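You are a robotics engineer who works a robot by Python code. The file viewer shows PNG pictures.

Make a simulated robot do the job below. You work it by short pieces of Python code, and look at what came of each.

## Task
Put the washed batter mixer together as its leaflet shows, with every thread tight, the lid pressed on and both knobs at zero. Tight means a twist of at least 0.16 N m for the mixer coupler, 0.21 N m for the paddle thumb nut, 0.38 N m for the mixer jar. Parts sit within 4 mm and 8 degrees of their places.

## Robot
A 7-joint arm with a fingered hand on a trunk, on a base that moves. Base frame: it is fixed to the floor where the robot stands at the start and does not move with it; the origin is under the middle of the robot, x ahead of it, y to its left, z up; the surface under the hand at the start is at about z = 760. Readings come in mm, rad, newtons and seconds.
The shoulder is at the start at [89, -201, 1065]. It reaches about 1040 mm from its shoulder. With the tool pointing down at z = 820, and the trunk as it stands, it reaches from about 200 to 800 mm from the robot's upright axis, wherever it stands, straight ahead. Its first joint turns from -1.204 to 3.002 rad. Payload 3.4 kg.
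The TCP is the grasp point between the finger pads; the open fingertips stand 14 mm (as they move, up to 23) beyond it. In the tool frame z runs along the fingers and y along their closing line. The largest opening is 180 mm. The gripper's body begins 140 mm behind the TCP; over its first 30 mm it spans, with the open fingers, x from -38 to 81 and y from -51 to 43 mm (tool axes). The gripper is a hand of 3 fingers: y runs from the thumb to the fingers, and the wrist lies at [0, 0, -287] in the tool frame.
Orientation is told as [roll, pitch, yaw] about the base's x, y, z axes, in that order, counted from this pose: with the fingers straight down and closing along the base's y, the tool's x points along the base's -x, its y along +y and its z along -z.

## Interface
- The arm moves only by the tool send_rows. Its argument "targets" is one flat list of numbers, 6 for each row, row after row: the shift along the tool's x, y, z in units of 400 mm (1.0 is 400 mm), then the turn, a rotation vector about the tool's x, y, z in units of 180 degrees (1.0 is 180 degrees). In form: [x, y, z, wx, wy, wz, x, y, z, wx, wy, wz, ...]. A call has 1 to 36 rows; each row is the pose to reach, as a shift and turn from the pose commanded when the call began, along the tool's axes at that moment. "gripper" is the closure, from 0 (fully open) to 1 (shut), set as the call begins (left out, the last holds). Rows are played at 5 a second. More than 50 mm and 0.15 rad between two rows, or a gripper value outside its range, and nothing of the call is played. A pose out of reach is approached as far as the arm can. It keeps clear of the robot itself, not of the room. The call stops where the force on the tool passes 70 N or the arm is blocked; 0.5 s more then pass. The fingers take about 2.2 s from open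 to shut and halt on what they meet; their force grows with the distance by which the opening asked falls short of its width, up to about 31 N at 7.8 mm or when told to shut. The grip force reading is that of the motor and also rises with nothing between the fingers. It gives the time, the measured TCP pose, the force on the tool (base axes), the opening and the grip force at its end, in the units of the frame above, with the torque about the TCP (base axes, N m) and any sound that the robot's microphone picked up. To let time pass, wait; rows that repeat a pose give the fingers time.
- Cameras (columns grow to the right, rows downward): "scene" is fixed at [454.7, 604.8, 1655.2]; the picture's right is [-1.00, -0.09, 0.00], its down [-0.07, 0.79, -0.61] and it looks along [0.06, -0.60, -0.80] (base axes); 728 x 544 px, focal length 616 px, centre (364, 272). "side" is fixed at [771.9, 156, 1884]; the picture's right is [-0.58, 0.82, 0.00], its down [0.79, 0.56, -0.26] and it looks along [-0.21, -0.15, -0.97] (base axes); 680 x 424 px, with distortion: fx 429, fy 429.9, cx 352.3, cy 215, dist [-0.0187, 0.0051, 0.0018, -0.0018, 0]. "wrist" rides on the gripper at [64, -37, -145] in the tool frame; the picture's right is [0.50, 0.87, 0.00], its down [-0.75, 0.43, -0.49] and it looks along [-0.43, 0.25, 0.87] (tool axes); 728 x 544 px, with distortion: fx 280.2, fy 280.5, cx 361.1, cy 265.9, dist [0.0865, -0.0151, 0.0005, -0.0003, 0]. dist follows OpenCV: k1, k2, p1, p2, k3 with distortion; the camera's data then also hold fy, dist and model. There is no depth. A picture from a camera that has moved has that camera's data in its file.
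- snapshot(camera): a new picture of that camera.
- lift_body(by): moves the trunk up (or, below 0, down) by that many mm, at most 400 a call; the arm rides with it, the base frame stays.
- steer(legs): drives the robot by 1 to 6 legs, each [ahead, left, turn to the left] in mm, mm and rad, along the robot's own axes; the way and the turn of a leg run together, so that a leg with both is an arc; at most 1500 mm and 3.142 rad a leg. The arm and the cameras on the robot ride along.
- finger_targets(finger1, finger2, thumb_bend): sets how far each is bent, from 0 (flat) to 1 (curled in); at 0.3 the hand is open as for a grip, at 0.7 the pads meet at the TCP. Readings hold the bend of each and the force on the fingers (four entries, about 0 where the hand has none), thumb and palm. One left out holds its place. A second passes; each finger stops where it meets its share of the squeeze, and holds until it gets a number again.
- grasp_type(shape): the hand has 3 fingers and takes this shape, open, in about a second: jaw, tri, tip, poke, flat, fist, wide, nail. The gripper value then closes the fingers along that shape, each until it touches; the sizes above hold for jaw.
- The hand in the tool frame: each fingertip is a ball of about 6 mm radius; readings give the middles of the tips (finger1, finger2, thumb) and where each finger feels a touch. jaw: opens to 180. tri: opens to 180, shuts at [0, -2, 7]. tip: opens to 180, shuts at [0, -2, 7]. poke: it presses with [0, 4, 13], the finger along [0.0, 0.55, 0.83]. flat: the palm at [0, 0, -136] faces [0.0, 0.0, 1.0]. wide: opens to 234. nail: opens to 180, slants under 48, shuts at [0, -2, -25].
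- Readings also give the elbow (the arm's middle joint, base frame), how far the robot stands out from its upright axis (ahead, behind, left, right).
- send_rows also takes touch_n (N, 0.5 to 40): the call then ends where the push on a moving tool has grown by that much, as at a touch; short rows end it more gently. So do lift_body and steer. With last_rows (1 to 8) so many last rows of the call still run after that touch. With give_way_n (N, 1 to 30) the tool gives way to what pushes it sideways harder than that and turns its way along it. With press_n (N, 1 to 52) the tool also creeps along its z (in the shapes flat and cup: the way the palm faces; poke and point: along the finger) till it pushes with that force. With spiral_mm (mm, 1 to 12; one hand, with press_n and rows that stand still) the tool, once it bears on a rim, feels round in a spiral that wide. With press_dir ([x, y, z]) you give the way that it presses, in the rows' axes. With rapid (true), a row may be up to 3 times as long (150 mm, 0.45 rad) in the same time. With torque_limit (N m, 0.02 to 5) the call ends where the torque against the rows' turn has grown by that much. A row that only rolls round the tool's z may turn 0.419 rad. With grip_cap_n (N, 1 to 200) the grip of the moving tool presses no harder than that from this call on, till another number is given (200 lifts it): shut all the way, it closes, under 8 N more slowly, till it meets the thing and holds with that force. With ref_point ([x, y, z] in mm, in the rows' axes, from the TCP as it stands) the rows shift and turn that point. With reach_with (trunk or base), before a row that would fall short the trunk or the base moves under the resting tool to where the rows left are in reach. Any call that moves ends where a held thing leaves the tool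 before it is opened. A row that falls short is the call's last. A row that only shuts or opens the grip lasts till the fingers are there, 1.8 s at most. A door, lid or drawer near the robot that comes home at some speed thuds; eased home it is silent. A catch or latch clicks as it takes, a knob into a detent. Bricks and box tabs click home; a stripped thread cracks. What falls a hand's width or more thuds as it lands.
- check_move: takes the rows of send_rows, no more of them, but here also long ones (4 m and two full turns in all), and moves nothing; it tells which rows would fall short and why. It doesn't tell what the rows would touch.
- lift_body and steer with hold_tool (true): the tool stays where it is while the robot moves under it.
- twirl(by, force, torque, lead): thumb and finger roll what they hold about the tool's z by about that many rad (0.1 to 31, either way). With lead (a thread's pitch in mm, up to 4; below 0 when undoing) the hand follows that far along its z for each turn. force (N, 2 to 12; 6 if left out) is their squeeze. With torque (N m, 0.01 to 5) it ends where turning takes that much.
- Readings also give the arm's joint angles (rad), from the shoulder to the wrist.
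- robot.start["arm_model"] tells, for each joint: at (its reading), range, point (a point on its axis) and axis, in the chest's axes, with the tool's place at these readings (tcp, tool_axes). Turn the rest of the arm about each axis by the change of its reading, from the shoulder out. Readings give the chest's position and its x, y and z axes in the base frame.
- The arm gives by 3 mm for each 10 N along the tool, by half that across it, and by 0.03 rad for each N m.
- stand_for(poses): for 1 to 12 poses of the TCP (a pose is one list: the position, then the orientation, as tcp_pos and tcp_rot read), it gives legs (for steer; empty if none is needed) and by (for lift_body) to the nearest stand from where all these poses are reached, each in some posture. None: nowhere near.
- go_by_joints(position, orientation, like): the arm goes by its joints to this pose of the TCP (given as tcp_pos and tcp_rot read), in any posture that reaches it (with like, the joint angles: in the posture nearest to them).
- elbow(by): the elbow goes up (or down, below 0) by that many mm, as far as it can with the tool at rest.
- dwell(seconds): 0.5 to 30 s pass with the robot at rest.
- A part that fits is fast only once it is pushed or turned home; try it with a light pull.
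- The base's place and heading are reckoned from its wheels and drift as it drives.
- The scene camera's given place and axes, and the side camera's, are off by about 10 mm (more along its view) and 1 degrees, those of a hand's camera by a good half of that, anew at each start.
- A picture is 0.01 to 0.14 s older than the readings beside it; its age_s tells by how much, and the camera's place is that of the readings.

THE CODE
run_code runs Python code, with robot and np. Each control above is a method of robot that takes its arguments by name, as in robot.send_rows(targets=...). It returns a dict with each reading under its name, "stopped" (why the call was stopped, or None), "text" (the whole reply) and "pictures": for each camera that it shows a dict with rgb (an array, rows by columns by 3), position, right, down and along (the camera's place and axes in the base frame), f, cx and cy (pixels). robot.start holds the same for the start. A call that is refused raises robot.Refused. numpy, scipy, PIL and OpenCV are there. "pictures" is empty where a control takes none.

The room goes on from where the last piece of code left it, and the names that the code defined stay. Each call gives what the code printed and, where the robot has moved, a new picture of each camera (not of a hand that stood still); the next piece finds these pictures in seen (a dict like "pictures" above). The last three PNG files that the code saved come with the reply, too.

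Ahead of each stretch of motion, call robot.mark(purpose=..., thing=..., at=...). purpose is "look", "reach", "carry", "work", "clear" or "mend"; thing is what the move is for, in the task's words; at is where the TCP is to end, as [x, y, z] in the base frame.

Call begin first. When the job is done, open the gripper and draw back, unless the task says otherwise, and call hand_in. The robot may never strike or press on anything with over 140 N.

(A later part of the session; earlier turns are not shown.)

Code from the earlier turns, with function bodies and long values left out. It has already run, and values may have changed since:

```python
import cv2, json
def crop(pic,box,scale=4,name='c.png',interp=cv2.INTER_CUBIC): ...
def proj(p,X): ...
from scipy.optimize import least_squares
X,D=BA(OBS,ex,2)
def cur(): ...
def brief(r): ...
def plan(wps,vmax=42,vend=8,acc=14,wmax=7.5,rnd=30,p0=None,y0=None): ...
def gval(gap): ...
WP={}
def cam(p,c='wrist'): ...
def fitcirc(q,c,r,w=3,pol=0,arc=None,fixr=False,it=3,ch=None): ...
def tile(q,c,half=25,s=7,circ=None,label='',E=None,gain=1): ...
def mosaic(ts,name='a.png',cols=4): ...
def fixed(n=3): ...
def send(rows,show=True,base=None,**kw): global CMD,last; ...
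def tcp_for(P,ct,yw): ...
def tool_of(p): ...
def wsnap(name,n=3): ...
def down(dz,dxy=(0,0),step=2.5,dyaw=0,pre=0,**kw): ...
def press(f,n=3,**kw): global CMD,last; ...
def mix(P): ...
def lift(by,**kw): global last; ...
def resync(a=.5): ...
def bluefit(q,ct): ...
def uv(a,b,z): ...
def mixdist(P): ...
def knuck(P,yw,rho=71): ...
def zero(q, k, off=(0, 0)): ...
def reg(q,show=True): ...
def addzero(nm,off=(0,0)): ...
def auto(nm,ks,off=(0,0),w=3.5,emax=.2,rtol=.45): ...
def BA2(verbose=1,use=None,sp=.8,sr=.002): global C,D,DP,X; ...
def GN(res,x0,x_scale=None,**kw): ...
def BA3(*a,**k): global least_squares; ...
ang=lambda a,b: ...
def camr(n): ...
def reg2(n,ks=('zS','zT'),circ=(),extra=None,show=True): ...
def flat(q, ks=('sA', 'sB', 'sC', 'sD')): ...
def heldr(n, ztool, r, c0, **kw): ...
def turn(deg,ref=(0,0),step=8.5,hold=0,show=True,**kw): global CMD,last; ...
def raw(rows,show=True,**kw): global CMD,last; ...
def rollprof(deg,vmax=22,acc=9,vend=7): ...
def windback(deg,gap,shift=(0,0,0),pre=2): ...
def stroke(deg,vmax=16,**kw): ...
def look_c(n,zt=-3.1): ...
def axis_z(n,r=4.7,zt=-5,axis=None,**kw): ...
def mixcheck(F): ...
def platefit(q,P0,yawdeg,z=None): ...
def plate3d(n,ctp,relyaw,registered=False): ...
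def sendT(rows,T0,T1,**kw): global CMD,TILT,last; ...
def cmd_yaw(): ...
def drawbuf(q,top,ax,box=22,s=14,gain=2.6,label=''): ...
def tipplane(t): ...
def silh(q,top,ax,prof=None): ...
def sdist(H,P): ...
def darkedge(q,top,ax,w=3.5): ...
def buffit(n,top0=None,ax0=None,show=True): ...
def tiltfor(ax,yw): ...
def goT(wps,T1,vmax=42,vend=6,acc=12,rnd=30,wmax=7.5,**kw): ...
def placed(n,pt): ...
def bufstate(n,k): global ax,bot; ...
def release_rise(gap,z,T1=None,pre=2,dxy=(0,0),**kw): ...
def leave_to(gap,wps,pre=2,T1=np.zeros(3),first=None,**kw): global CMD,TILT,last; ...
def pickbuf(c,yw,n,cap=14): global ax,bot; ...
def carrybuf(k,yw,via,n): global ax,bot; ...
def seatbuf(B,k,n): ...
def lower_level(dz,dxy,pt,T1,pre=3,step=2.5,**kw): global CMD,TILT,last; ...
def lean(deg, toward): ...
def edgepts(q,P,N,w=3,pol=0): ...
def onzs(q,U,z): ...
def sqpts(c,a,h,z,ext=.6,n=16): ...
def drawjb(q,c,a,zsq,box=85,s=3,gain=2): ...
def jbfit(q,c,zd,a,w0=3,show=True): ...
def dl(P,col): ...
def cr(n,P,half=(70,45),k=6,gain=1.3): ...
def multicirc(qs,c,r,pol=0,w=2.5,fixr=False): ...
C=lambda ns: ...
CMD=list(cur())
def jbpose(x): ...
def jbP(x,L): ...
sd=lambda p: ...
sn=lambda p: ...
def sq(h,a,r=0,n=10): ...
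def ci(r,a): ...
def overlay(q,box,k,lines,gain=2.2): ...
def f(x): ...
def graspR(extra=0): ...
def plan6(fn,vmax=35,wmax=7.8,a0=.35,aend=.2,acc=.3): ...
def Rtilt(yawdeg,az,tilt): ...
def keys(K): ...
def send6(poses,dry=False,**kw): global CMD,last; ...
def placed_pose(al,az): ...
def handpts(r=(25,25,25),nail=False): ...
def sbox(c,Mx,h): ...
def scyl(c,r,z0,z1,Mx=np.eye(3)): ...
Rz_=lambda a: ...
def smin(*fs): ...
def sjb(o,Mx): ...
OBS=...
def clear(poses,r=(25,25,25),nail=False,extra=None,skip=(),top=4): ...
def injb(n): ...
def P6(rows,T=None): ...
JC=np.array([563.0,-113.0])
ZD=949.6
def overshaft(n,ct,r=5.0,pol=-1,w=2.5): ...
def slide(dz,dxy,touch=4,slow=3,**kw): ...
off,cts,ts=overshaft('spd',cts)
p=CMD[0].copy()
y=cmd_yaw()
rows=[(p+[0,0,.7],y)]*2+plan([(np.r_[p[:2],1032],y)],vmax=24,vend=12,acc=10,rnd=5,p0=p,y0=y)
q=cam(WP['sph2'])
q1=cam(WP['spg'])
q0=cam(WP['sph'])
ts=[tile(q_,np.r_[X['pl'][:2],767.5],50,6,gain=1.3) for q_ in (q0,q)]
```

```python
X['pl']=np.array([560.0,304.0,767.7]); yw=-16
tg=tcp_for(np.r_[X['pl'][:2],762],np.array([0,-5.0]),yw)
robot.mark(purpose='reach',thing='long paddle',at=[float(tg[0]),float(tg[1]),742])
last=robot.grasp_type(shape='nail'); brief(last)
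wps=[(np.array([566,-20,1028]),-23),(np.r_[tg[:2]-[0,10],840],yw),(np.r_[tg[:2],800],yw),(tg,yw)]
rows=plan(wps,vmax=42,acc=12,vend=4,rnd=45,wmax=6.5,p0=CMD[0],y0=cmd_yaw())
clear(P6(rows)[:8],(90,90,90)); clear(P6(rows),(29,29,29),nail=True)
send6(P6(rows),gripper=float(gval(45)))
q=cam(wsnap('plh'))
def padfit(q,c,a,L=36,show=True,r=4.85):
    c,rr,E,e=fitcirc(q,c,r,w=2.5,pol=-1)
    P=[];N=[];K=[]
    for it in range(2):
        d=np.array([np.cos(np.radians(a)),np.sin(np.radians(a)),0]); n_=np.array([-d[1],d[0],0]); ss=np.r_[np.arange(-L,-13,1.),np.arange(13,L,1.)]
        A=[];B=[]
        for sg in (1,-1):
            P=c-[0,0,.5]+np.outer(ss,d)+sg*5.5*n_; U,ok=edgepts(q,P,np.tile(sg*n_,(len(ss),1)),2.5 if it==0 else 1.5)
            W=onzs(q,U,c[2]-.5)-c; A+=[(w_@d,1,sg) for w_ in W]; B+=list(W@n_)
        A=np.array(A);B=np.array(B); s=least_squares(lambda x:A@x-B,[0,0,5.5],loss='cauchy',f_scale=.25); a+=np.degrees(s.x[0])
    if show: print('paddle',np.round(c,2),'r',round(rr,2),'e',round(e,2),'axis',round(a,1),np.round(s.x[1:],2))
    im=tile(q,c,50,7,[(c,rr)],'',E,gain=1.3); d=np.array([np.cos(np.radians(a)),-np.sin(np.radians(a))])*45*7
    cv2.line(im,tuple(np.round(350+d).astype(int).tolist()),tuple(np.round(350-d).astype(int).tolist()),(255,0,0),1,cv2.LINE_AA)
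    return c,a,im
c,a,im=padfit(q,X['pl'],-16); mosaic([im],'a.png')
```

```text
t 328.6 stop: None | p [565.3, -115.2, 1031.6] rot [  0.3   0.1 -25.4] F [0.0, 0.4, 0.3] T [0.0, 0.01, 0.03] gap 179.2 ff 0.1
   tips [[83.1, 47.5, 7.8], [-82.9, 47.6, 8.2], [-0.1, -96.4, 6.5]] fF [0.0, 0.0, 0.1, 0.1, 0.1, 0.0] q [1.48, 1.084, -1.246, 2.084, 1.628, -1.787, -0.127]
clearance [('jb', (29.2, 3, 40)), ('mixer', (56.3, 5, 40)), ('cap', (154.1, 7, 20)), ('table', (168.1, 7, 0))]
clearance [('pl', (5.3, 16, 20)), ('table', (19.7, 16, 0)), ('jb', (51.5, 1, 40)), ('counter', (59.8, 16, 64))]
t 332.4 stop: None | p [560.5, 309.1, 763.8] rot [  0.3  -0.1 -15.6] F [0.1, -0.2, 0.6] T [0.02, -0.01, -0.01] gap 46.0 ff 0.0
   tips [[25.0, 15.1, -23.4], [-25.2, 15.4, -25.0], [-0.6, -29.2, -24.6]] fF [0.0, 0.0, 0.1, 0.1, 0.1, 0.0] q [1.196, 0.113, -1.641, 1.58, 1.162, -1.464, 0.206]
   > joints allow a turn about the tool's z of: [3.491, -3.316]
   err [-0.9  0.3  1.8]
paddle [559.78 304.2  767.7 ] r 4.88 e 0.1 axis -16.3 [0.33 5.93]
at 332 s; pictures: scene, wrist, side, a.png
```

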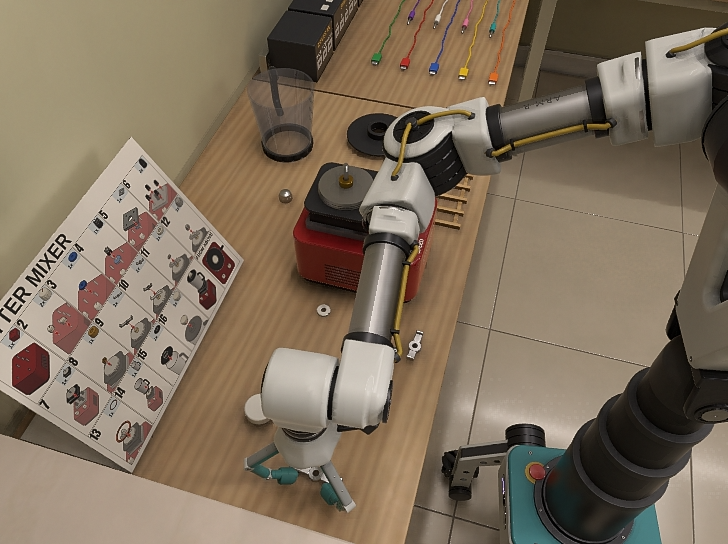

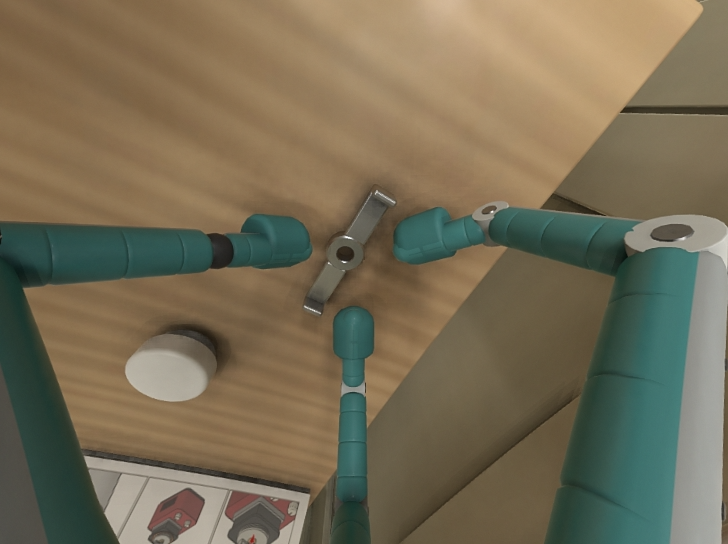

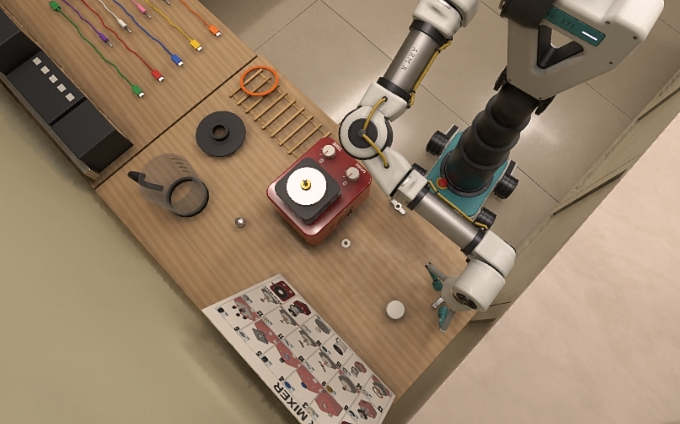

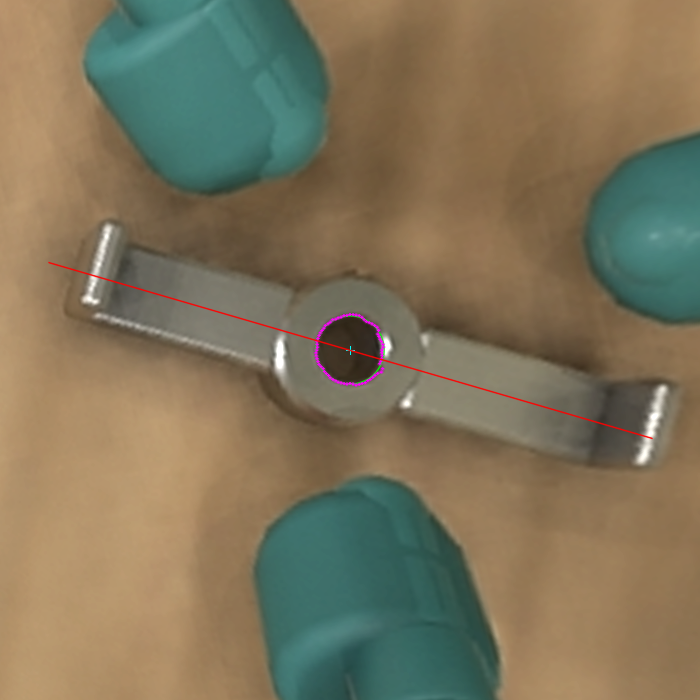

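```python
p,R=q['tcp']; dxy=(tcp_for(c,np.array([0,-5.0]),yw)-p)[:2]*0.8; print(dxy)
r=down(p[2]-742+3,dxy=dxy,step=3.5,pre=3,touch_n=2.5,gripper=float(gval(41)))
press(6,n=3)
press(6,n=8,gripper=1.0,grip_cap_n=5)
q=cam(wsnap('plg')); p,R=q['tcp']
c,a,im=padfit(q,c,a); ctp=R.T@(c-p); print(ctp); mosaic([im],'a.png')
```

```text
[0.53597072 0.16227144]
t 334.6 stop: stopped in row 7: the force on the tool changed by as much as was asked; the commanded pose now lies on the row's line, as far along as the tool got | p [561.5, 310.4, 742.1] rot [  0.2  -0.1 -15.6] F [0.4, -0.3, 1.7] T [-0.06, 0.0, 0.01] gap 40.7 ff 0.0
   tips [[23.2, 12.4, -24.8], [-22.6, 12.9, -25.3], [-0.2, -26.6, -25.6]] fF [0.0, 0.0, 0.0, 0.0, 1.4, 0.0] q [1.168, 0.101, -1.66, 1.539, 1.14, -1.435, 0.192]
   > touch: [-, -, [-0.6, -27.6, -16.8]]
   > joints allow a turn about the tool's z of: [3.491, -3.316]
   > stopped in row 7: the force on the tool changed by as much as was asked; the commanded pose now lies on the row's line, as far along as the tool got
   err [-0.4  1.4  4.3]
t 335.3 stop: None | p [561.5, 310.2, 741.6] rot [ -0.1   0.  -15.7] F [-1.1, -2.1, 6.0] T [-0.08, 0.04, -0.01] gap 41.3 ff 0.1
   tips [[23.2, 12.4, -24.8], [-22.6, 12.9, -25.3], [-0.2, -26.6, -25.6]] fF [0.0, 0.0, 0.0, 0.0, 5.3, 0.0] q [1.168, 0.101, -1.66, 1.536, 1.138, -1.435, 0.19]
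   > mean force: [-0.23, -0.95, 3.3]
   > touch: [-, -, [0.5, -25.7, -18.0]]
   > joints allow a turn about the tool's z of: [3.491, -3.316]
t 337.1 stop: None | p [560.4, 308.2, 740.6] rot [ -0.1   0.  -15.6] F [-0.2, -2.0, 4.6] T [-0.05, 0.0, 0.0] gap 22.0 ff 4.6
   tips [[11.9, 9.0, -26.2], [-10.9, 6.9, -24.2], [-0.2, -19.5, -26.4]] fF [2.7, 3.3, 0.1, 0.1, 9.4, 0.0] q [1.166, 0.101, -1.662, 1.536, 1.136, -1.433, 0.19]
   > mean force: [-0.4, -1.52, 5.36]
   > touch: [[10.5, 4.1, -26.4], [-7.7, 2.6, -24.4], [-0.2, -16.3, -22.0]]
   > joints allow a turn about the tool's z of: [3.491, -3.316]
paddle [557.09 307.07 767.7 ] r 4.78 e 0.08 axis -19.1 [-0.56  5.39]
[  2.16690816  -3.487232   -27.55746318]
at 337 s; pictures: scene, wrist, side, a.png
```

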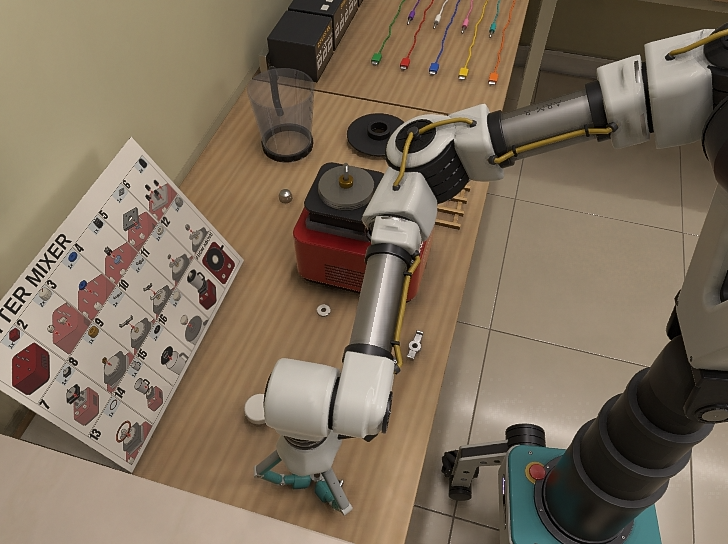

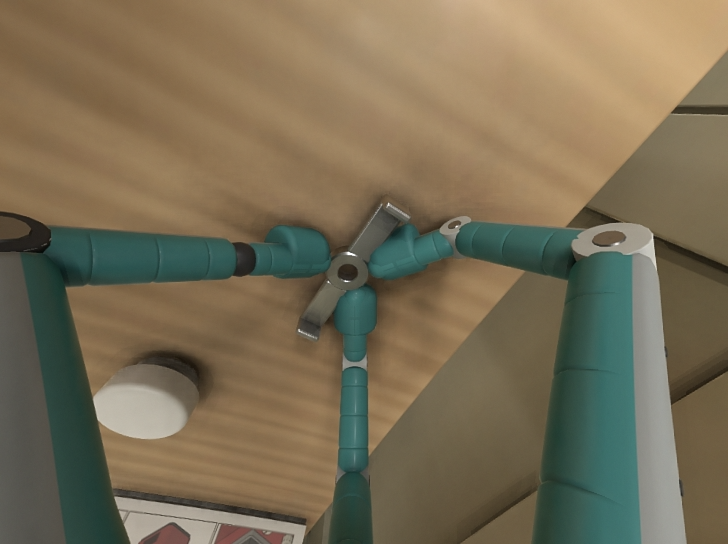

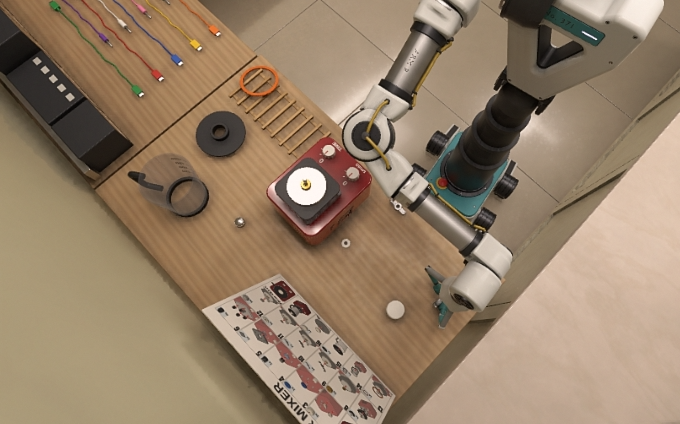

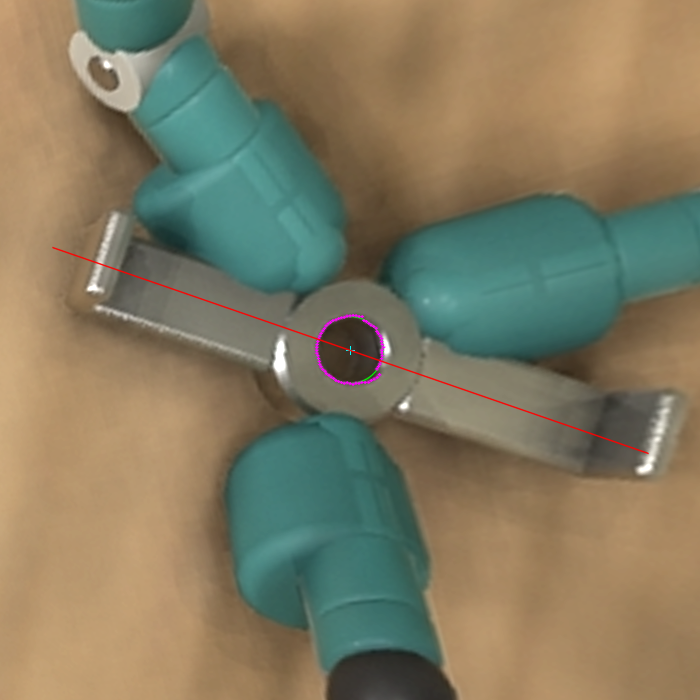

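```python
robot.mark(purpose='carry',thing='long paddle',at=[563,-113,942])
p=CMD[0].copy(); y=cmd_yaw()
send([(p+[0,0,z_],y) for z_ in (2,5,10,17,25)])
CMD=[cur()[0],CMD[1]]
q=cam(wsnap('pll')); p,R=q['tcp']
c,a,im=padfit(q,p+R@ctp,a); ctp2=R.T@(c-p); print(ctp2); mosaic([im],'a.png')
F=fixed(2); crop(F['scene'],(250,430,380,530),8,'b.png')
```

```text
t 338.7 stop: None | p [560.5, 309.6, 763.0] rot [  0.1   0.  -15.7] F [-0.3, -0.4, -1.0] T [0.01, -0.02, -0.01] gap 20.9 ff 4.8
   tips [[13.0, 6.7, -25.4], [-10.3, 5.1, -24.8], [0.5, -19.2, -24.6]] fF [2.8, 3.4, 0.0, 0.0, 5.3, 0.0] q [1.19, 0.112, -1.635, 1.576, 1.157, -1.468, 0.204]
   > touch: [[10.6, 2.4, -24.7], [-9.4, 2.3, -24.7], [1.0, -14.1, -25.4]]
   > joints allow a turn about the tool's z of: [3.491, -3.316]
   err [ 0.1  1.4 -2.6]
paddle [557.16 307.24 790.83] r 4.87 e 0.18 axis -18.2 [0.11 5.39]
[  2.46103784  -4.40642313 -27.55848555]
at 339 s; pictures: scene, wrist, side, a.png, b.png
```

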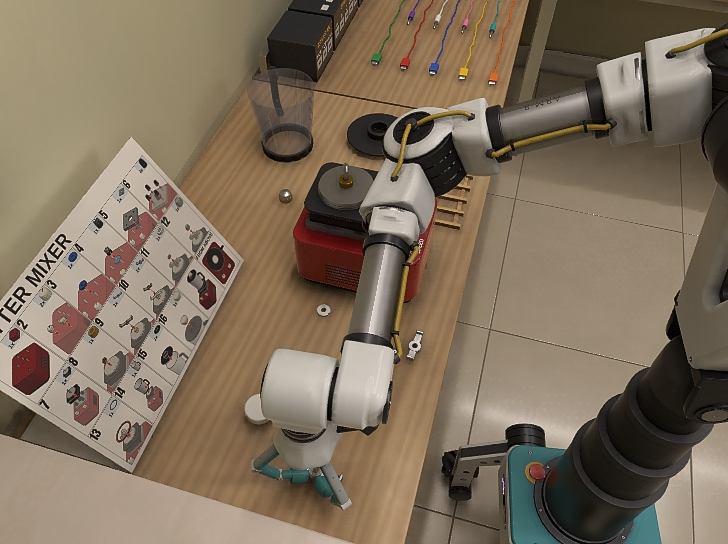

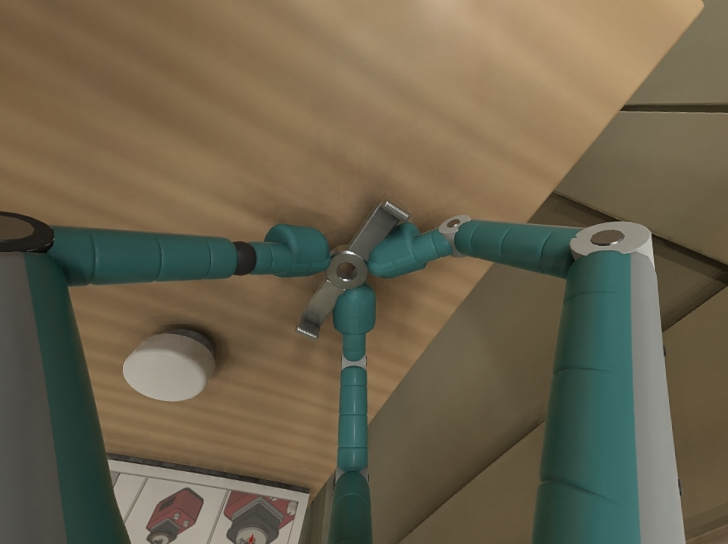

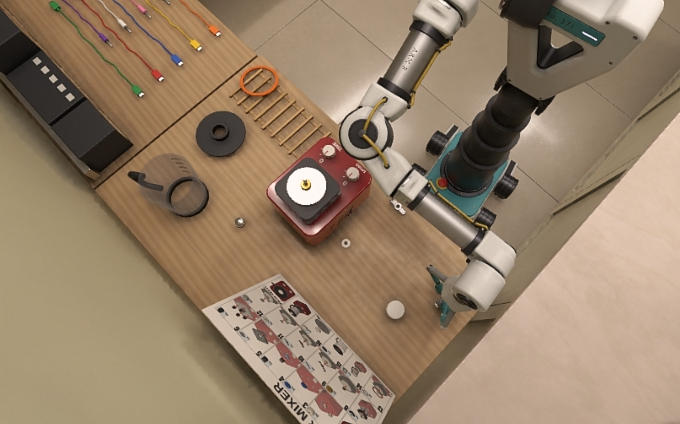

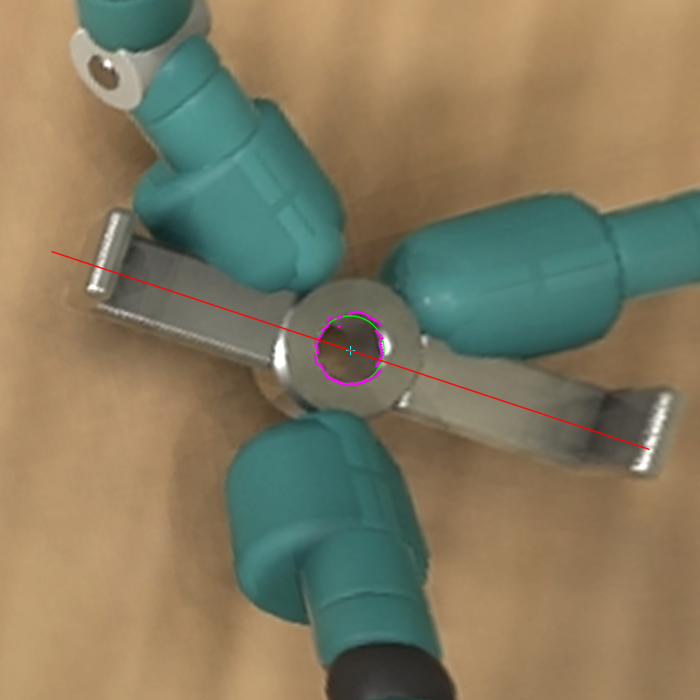

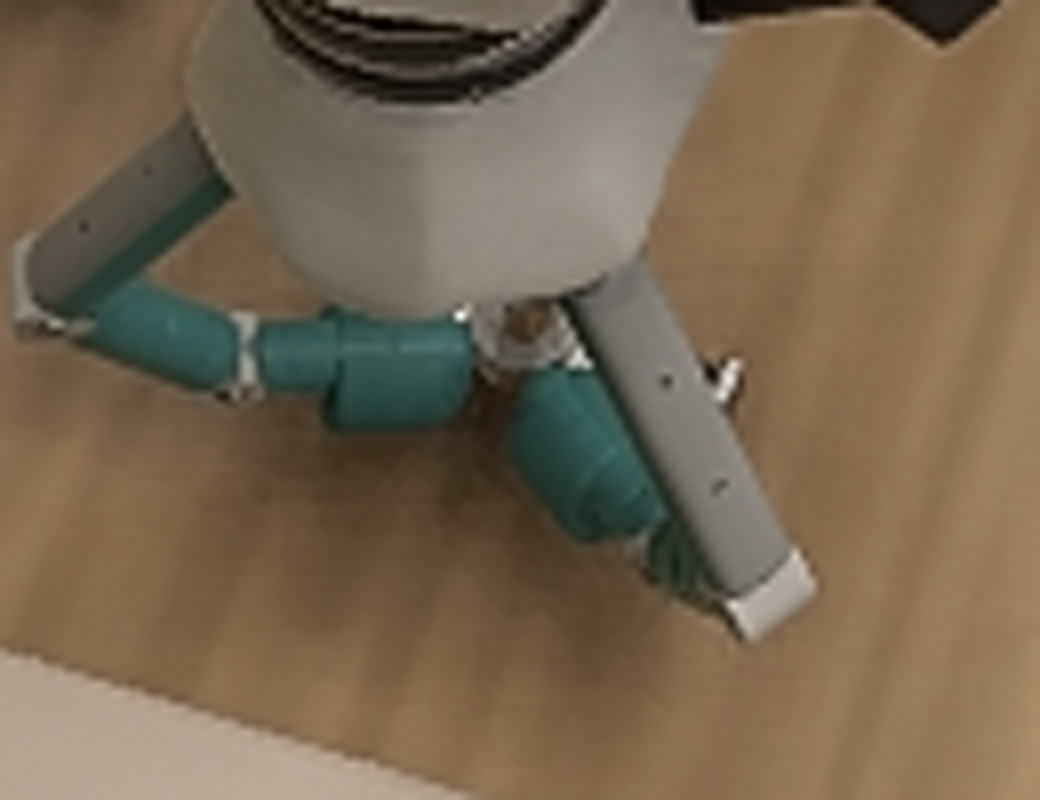

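```python
OBS.pop('pl',None)
ctp=np.array([2.1,-4.2,-26.8]); ywp=-97.4; tg=tcp_for(np.r_[JC,979.5],ctp,ywp)
wps=[(np.r_[CMD[0][:2],800],yw),(np.array([566,20,1003]),-75),(np.r_[tg[:2],1003],ywp),(tg,ywp)]
rows=plan(wps,vmax=36,acc=7,vend=3,rnd=25,wmax=6,p0=CMD[0],y0=cmd_yaw())
HP=np.array([(2+s_,-4,-22,4) for s_ in range(-40,41,8)],float)
clear(P6(rows)[2:-2],(15,15,19),nail=True,extra=HP)
send6(P6(rows))
off,ctp,ts=overshaft('pls',ctp,r=4.85); mosaic(ts,'a.png')
```

```text
clearance [('jb', (13.3, 15, 70)), ('table', (60.2, 0, 0)), ('counter', (67.8, 0, 14)), ('cap', (78.2, 1, 65))]
t 343.3 stop: None | p [564.0, -118.3, 979.6] rot [  0.2  -0.2 -97.6] F [-0.8, 0.3, 0.7] T [0.01, -0.01, -0.03] gap 21.6 ff 4.6
   tips [[13.0, 6.7, -25.4], [-10.3, 5.1, -24.8], [-0.8, -18.3, -26.4]] fF [3.1, 3.4, 0.0, 0.0, 5.8, 0.0] q [1.326, 1.087, -1.204, 2.103, 1.515, -1.742, 1.121]
   > touch: [[12.1, 3.2, -25.3], [-8.6, 2.0, -24.9], [1.3, -15.0, -26.9]]
   > joints allow a turn about the tool's z of: [1.92, -4.014]
   err [-2.9 -2.7  0.1]
held [  2.45  -3.95 -26.8 ] r 4.97 e 0.1 72 | disc [ 563.77 -113.28  949.69] e 0.09 42 | off [-3.66 -0.65] top over disc 56.7
at 343 s; pictures: scene, wrist, side, a.png
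```

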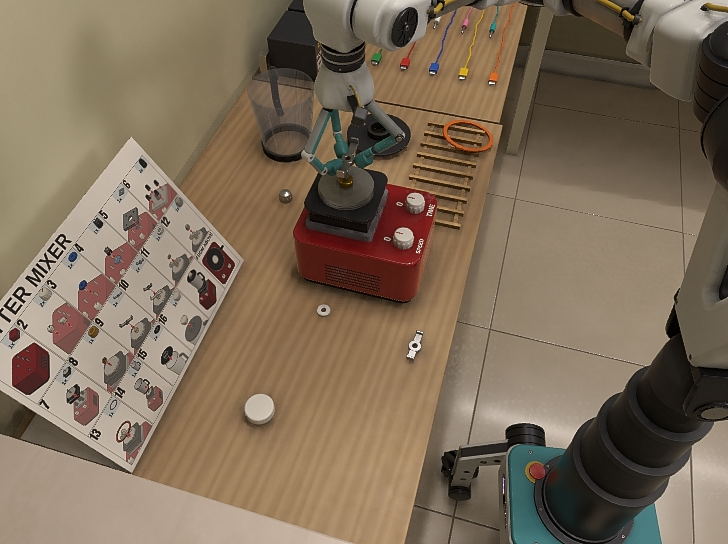

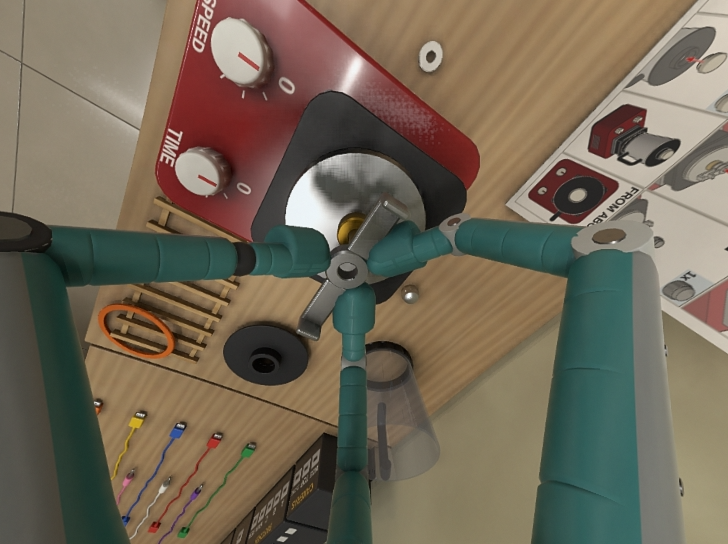

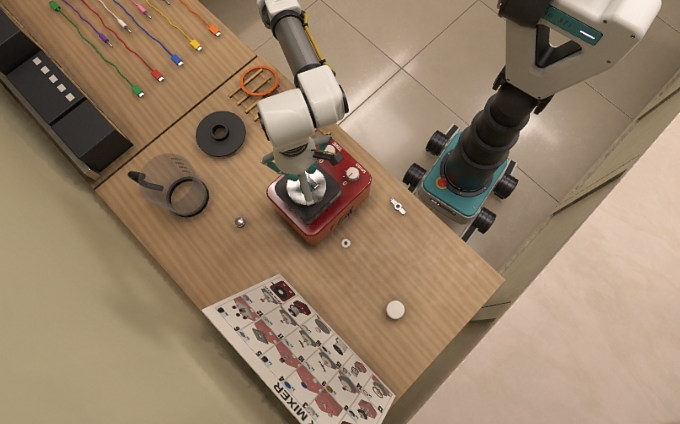

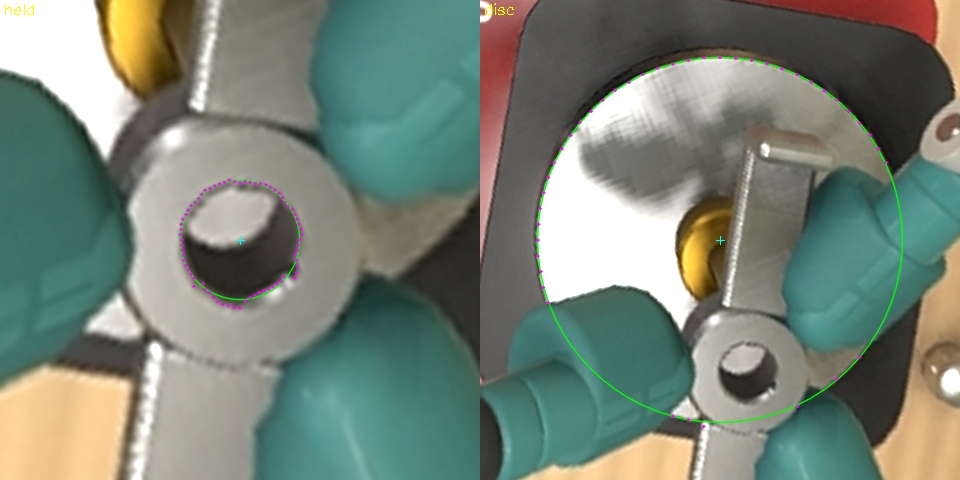

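```python
down(2.0,dxy=-off[:2]*[1,.3],step=1.0,pre=2)
off,ctp,ts=overshaft('pls2',ctp,r=4.85); mosaic(ts,'a.png')
q=cam(WP['pls2']); p,R=q['tcp']; c,a,im=padfit(q,p+R@ctp,-100)
```

```text
t 344.0 stop: None | p [569.1, -118.2, 977.9] rot [  0.1  -0.2 -97.6] F [-0.3, 0.6, -0.4] T [-0.02, 0.02, 0.0] gap 21.6 ff 4.4
   tips [[13.0, 6.7, -25.4], [-10.3, 5.1, -24.8], [-0.8, -18.3, -26.4]] fF [3.1, 3.4, 0.1, 0.0, 5.9, 0.1] q [1.323, 1.08, -1.206, 2.089, 1.51, -1.74, 1.114]
   > touch: [[12.0, 3.7, -25.3], [-9.7, 2.1, -25.1], [0.9, -14.5, -26.1]]
   > joints allow a turn about the tool's z of: [1.92, -4.014]
   err [-1.5 -2.8  0.4]
held [  2.4   -3.93 -26.8 ] r 4.95 e 0.12 71 | disc [ 563.03 -113.32  949.74] e 0.09 45 | off [ 0.15 -0.51] top over disc 55.0
paddle [ 563.17 -113.82 1004.74] r 4.94 e 0.11 axis -100.4 [-0.21  5.05]
at 344 s; pictures: scene, wrist, side, a.png
```

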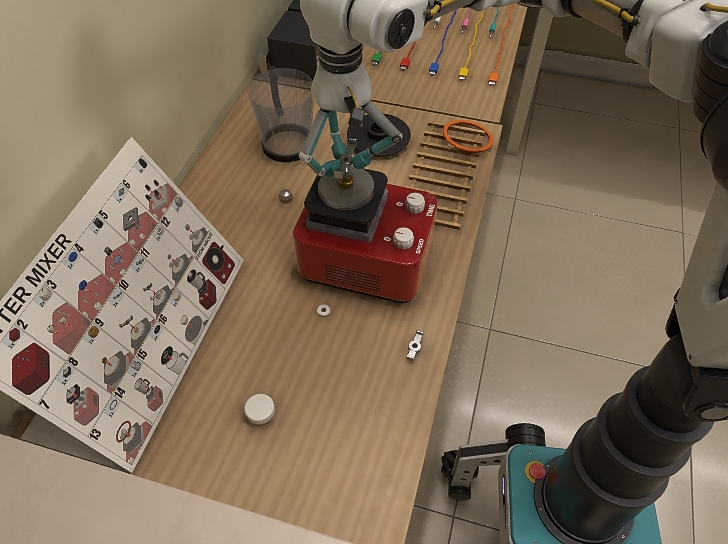

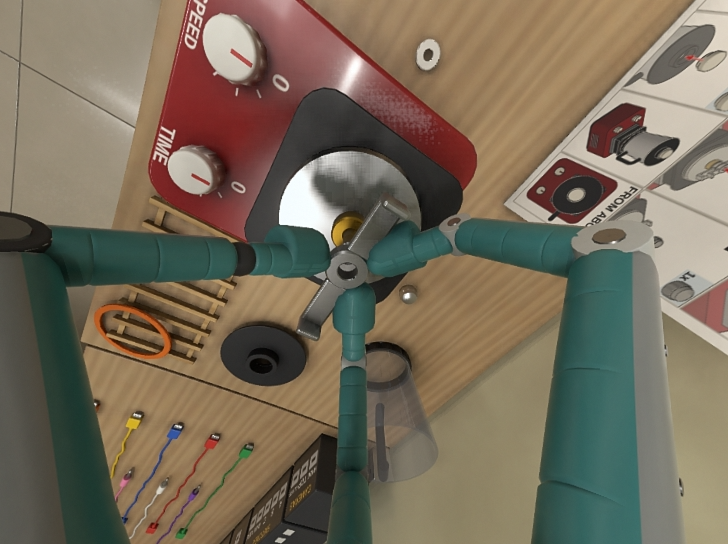

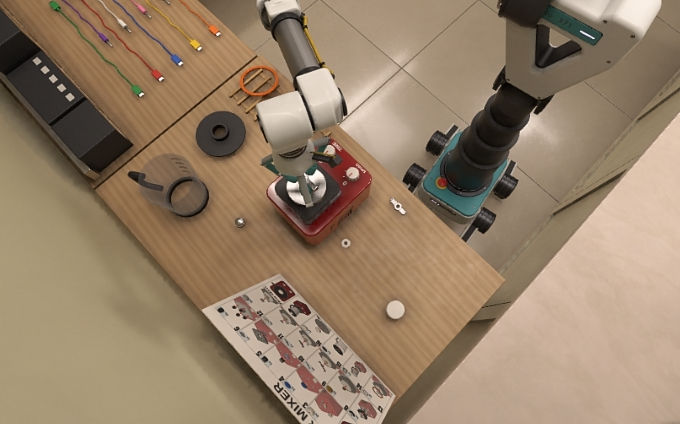

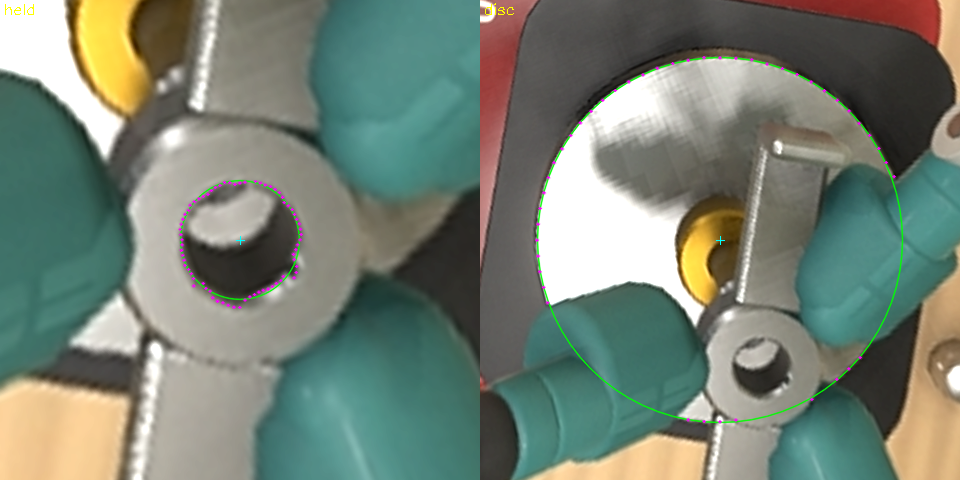

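```python
r=slide(39.5,(-0.3,0.3),touch=2.5)
off,ctp_,ts=overshaft('pld',ctp,r=10.2,pol=0,w=1.5); mosaic(ts,'a.png')
```

```text
t 346.8 stop: stopped in row 11: the force on the tool changed by as much as was asked; the commanded pose now lies on the row's line, as far along as the tool got | p [568.8, -116.5, 944.6] rot [  0.2  -0.1 -97.6] F [0.0, 0.9, -0.1] T [0.03, 0.02, 0.02] gap 22.1 ff 5.0
   tips [[12.5, 7.5, -25.8], [-10.3, 5.1, -24.8], [-0.8, -18.3, -26.4]] fF [3.3, 3.4, 0.0, 0.0, 6.0, 0.1] q [1.264, 1.079, -1.23, 2.087, 1.445, -1.686, 1.108]
   > touch: [[12.7, 3.1, -26.4], [-8.5, 2.3, -25.1], [1.1, -14.3, -25.8]]
   > joints allow a turn about the tool's z of: [1.92, -4.014]
   > stopped in row 11: the force on the tool changed by as much as was asked; the commanded pose now lies on the row's line, as far along as the tool got
   err [-1.5 -1.4  6.6]
held [  2.32  -3.28 -26.8 ] r 10.25 e 0.35 62 | disc [ 563.82 -113.27  949.61] e 0.01 52 | off [1.14 1.01] top over disc 21.1
at 347 s; pictures: scene, wrist, side, a.png
```

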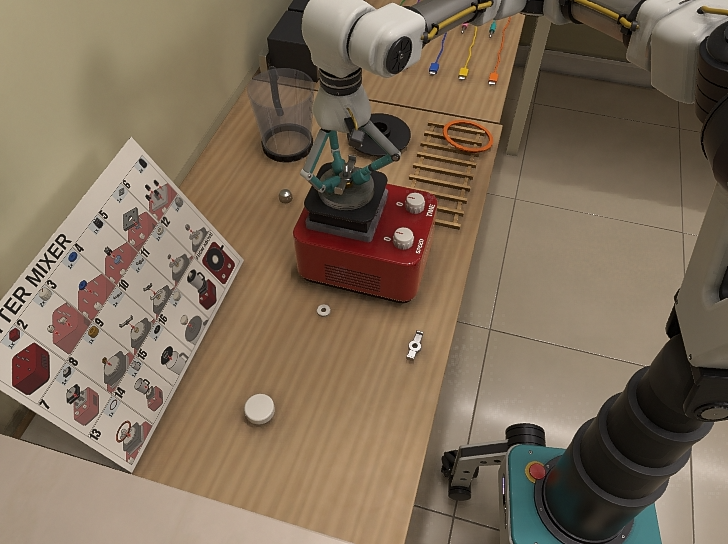

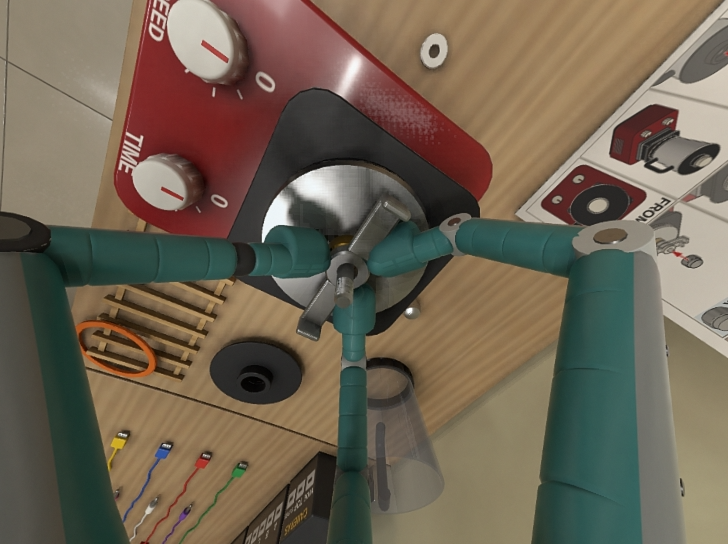

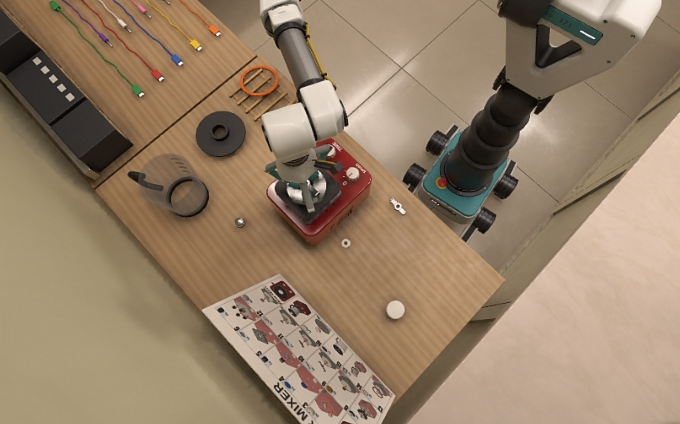

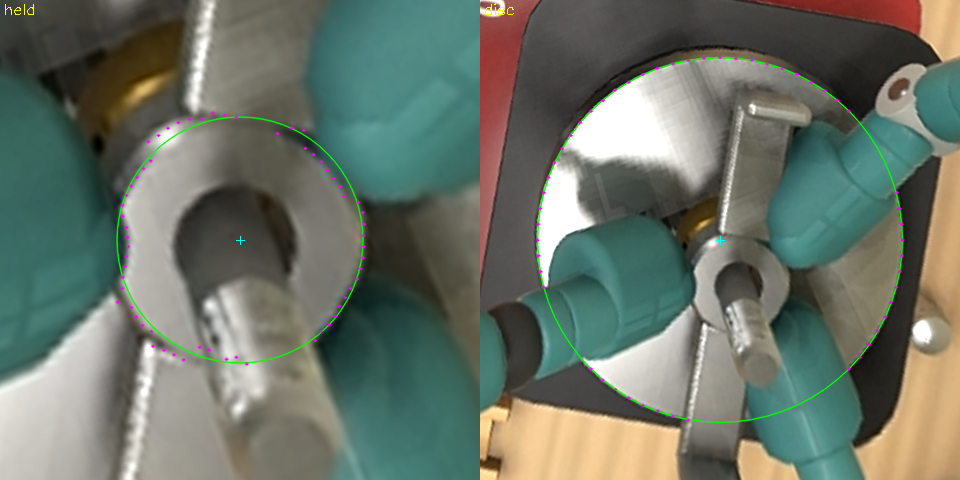

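```python
robot.mark(purpose='clear',thing='long paddle',at=[568.8,-116.5,1003])
p=CMD[0].copy(); y=cmd_yaw()
rows=[(p+[-.5,-.4,-1.5],y),(p+[-.5,-.4,-1.5],y),(p+[-.5,-.4,-1],y)]+plan([(np.r_[p[:2],1003],y)],vmax=22,vend=12,acc=8,rnd=5,p0=p,y0=y)
send6(P6(rows),gripper=float(gval(43)),grip_cap_n=200)
q=cam(wsnap('plr'))
cd,rd,Ed,ed=fitcirc(q,np.r_[JC,ZD],45.6,w=3.5,pol=1); print(cd,rd)
crop(q,(270,150,450,320),6,'a.png')
F=fixed(3); crop(F['scene'],(305,140,395,220),12,'b.png')
for n in ('plr','pls2','pld'):
    q_=cam(WP[n]); print(proj(q_,X['ps']))
c_,a_,im=padfit(F['scene'],X['ps'],80,L=24); c_,a_,im2=padfit(cam(WP['sps2']),X['ps'],80,L=24); mosaic([im,im2],'c.png')
```

```text
t 348.8 stop: None | p [567.5, -116.4, 1000.8] rot [ -0.1   0.6 -97.6] F [0.0, -0.3, -0.5] T [0.0, 0.0, 0.03] gap 42.3 ff 0.0
   tips [[24.1, 12.2, -24.3], [-24.2, 13.7, -24.8], [0.0, -28.2, -24.9]] fF [0.0, 0.0, 0.1, 0.0, 0.0, 0.0] q [1.346, 1.075, -1.162, 2.087, 1.553, -1.784, 1.119]
   > joints allow a turn about the tool's z of: [1.745, -4.014]
   err [-1.3  0.1 -2.2]
[ 562.56689056 -113.99112234  949.6       ] 45.62839775431935
[[ 284.40195707 -120.60506326]]
[[ 277.82552162 -151.45009032]]
[[ 261.09739699 -187.6216542 ]]
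paddle [426.91  72.26 767.78] r 4.81 e 0.19 axis 75.4 [0.14 5.35]
paddle [427.84  71.39 767.78] r 4.98 e 0.09 axis 75.5 [0.02 5.26]
at 349 s; pictures: scene, wrist, side, a.png, b.png, c.png
```

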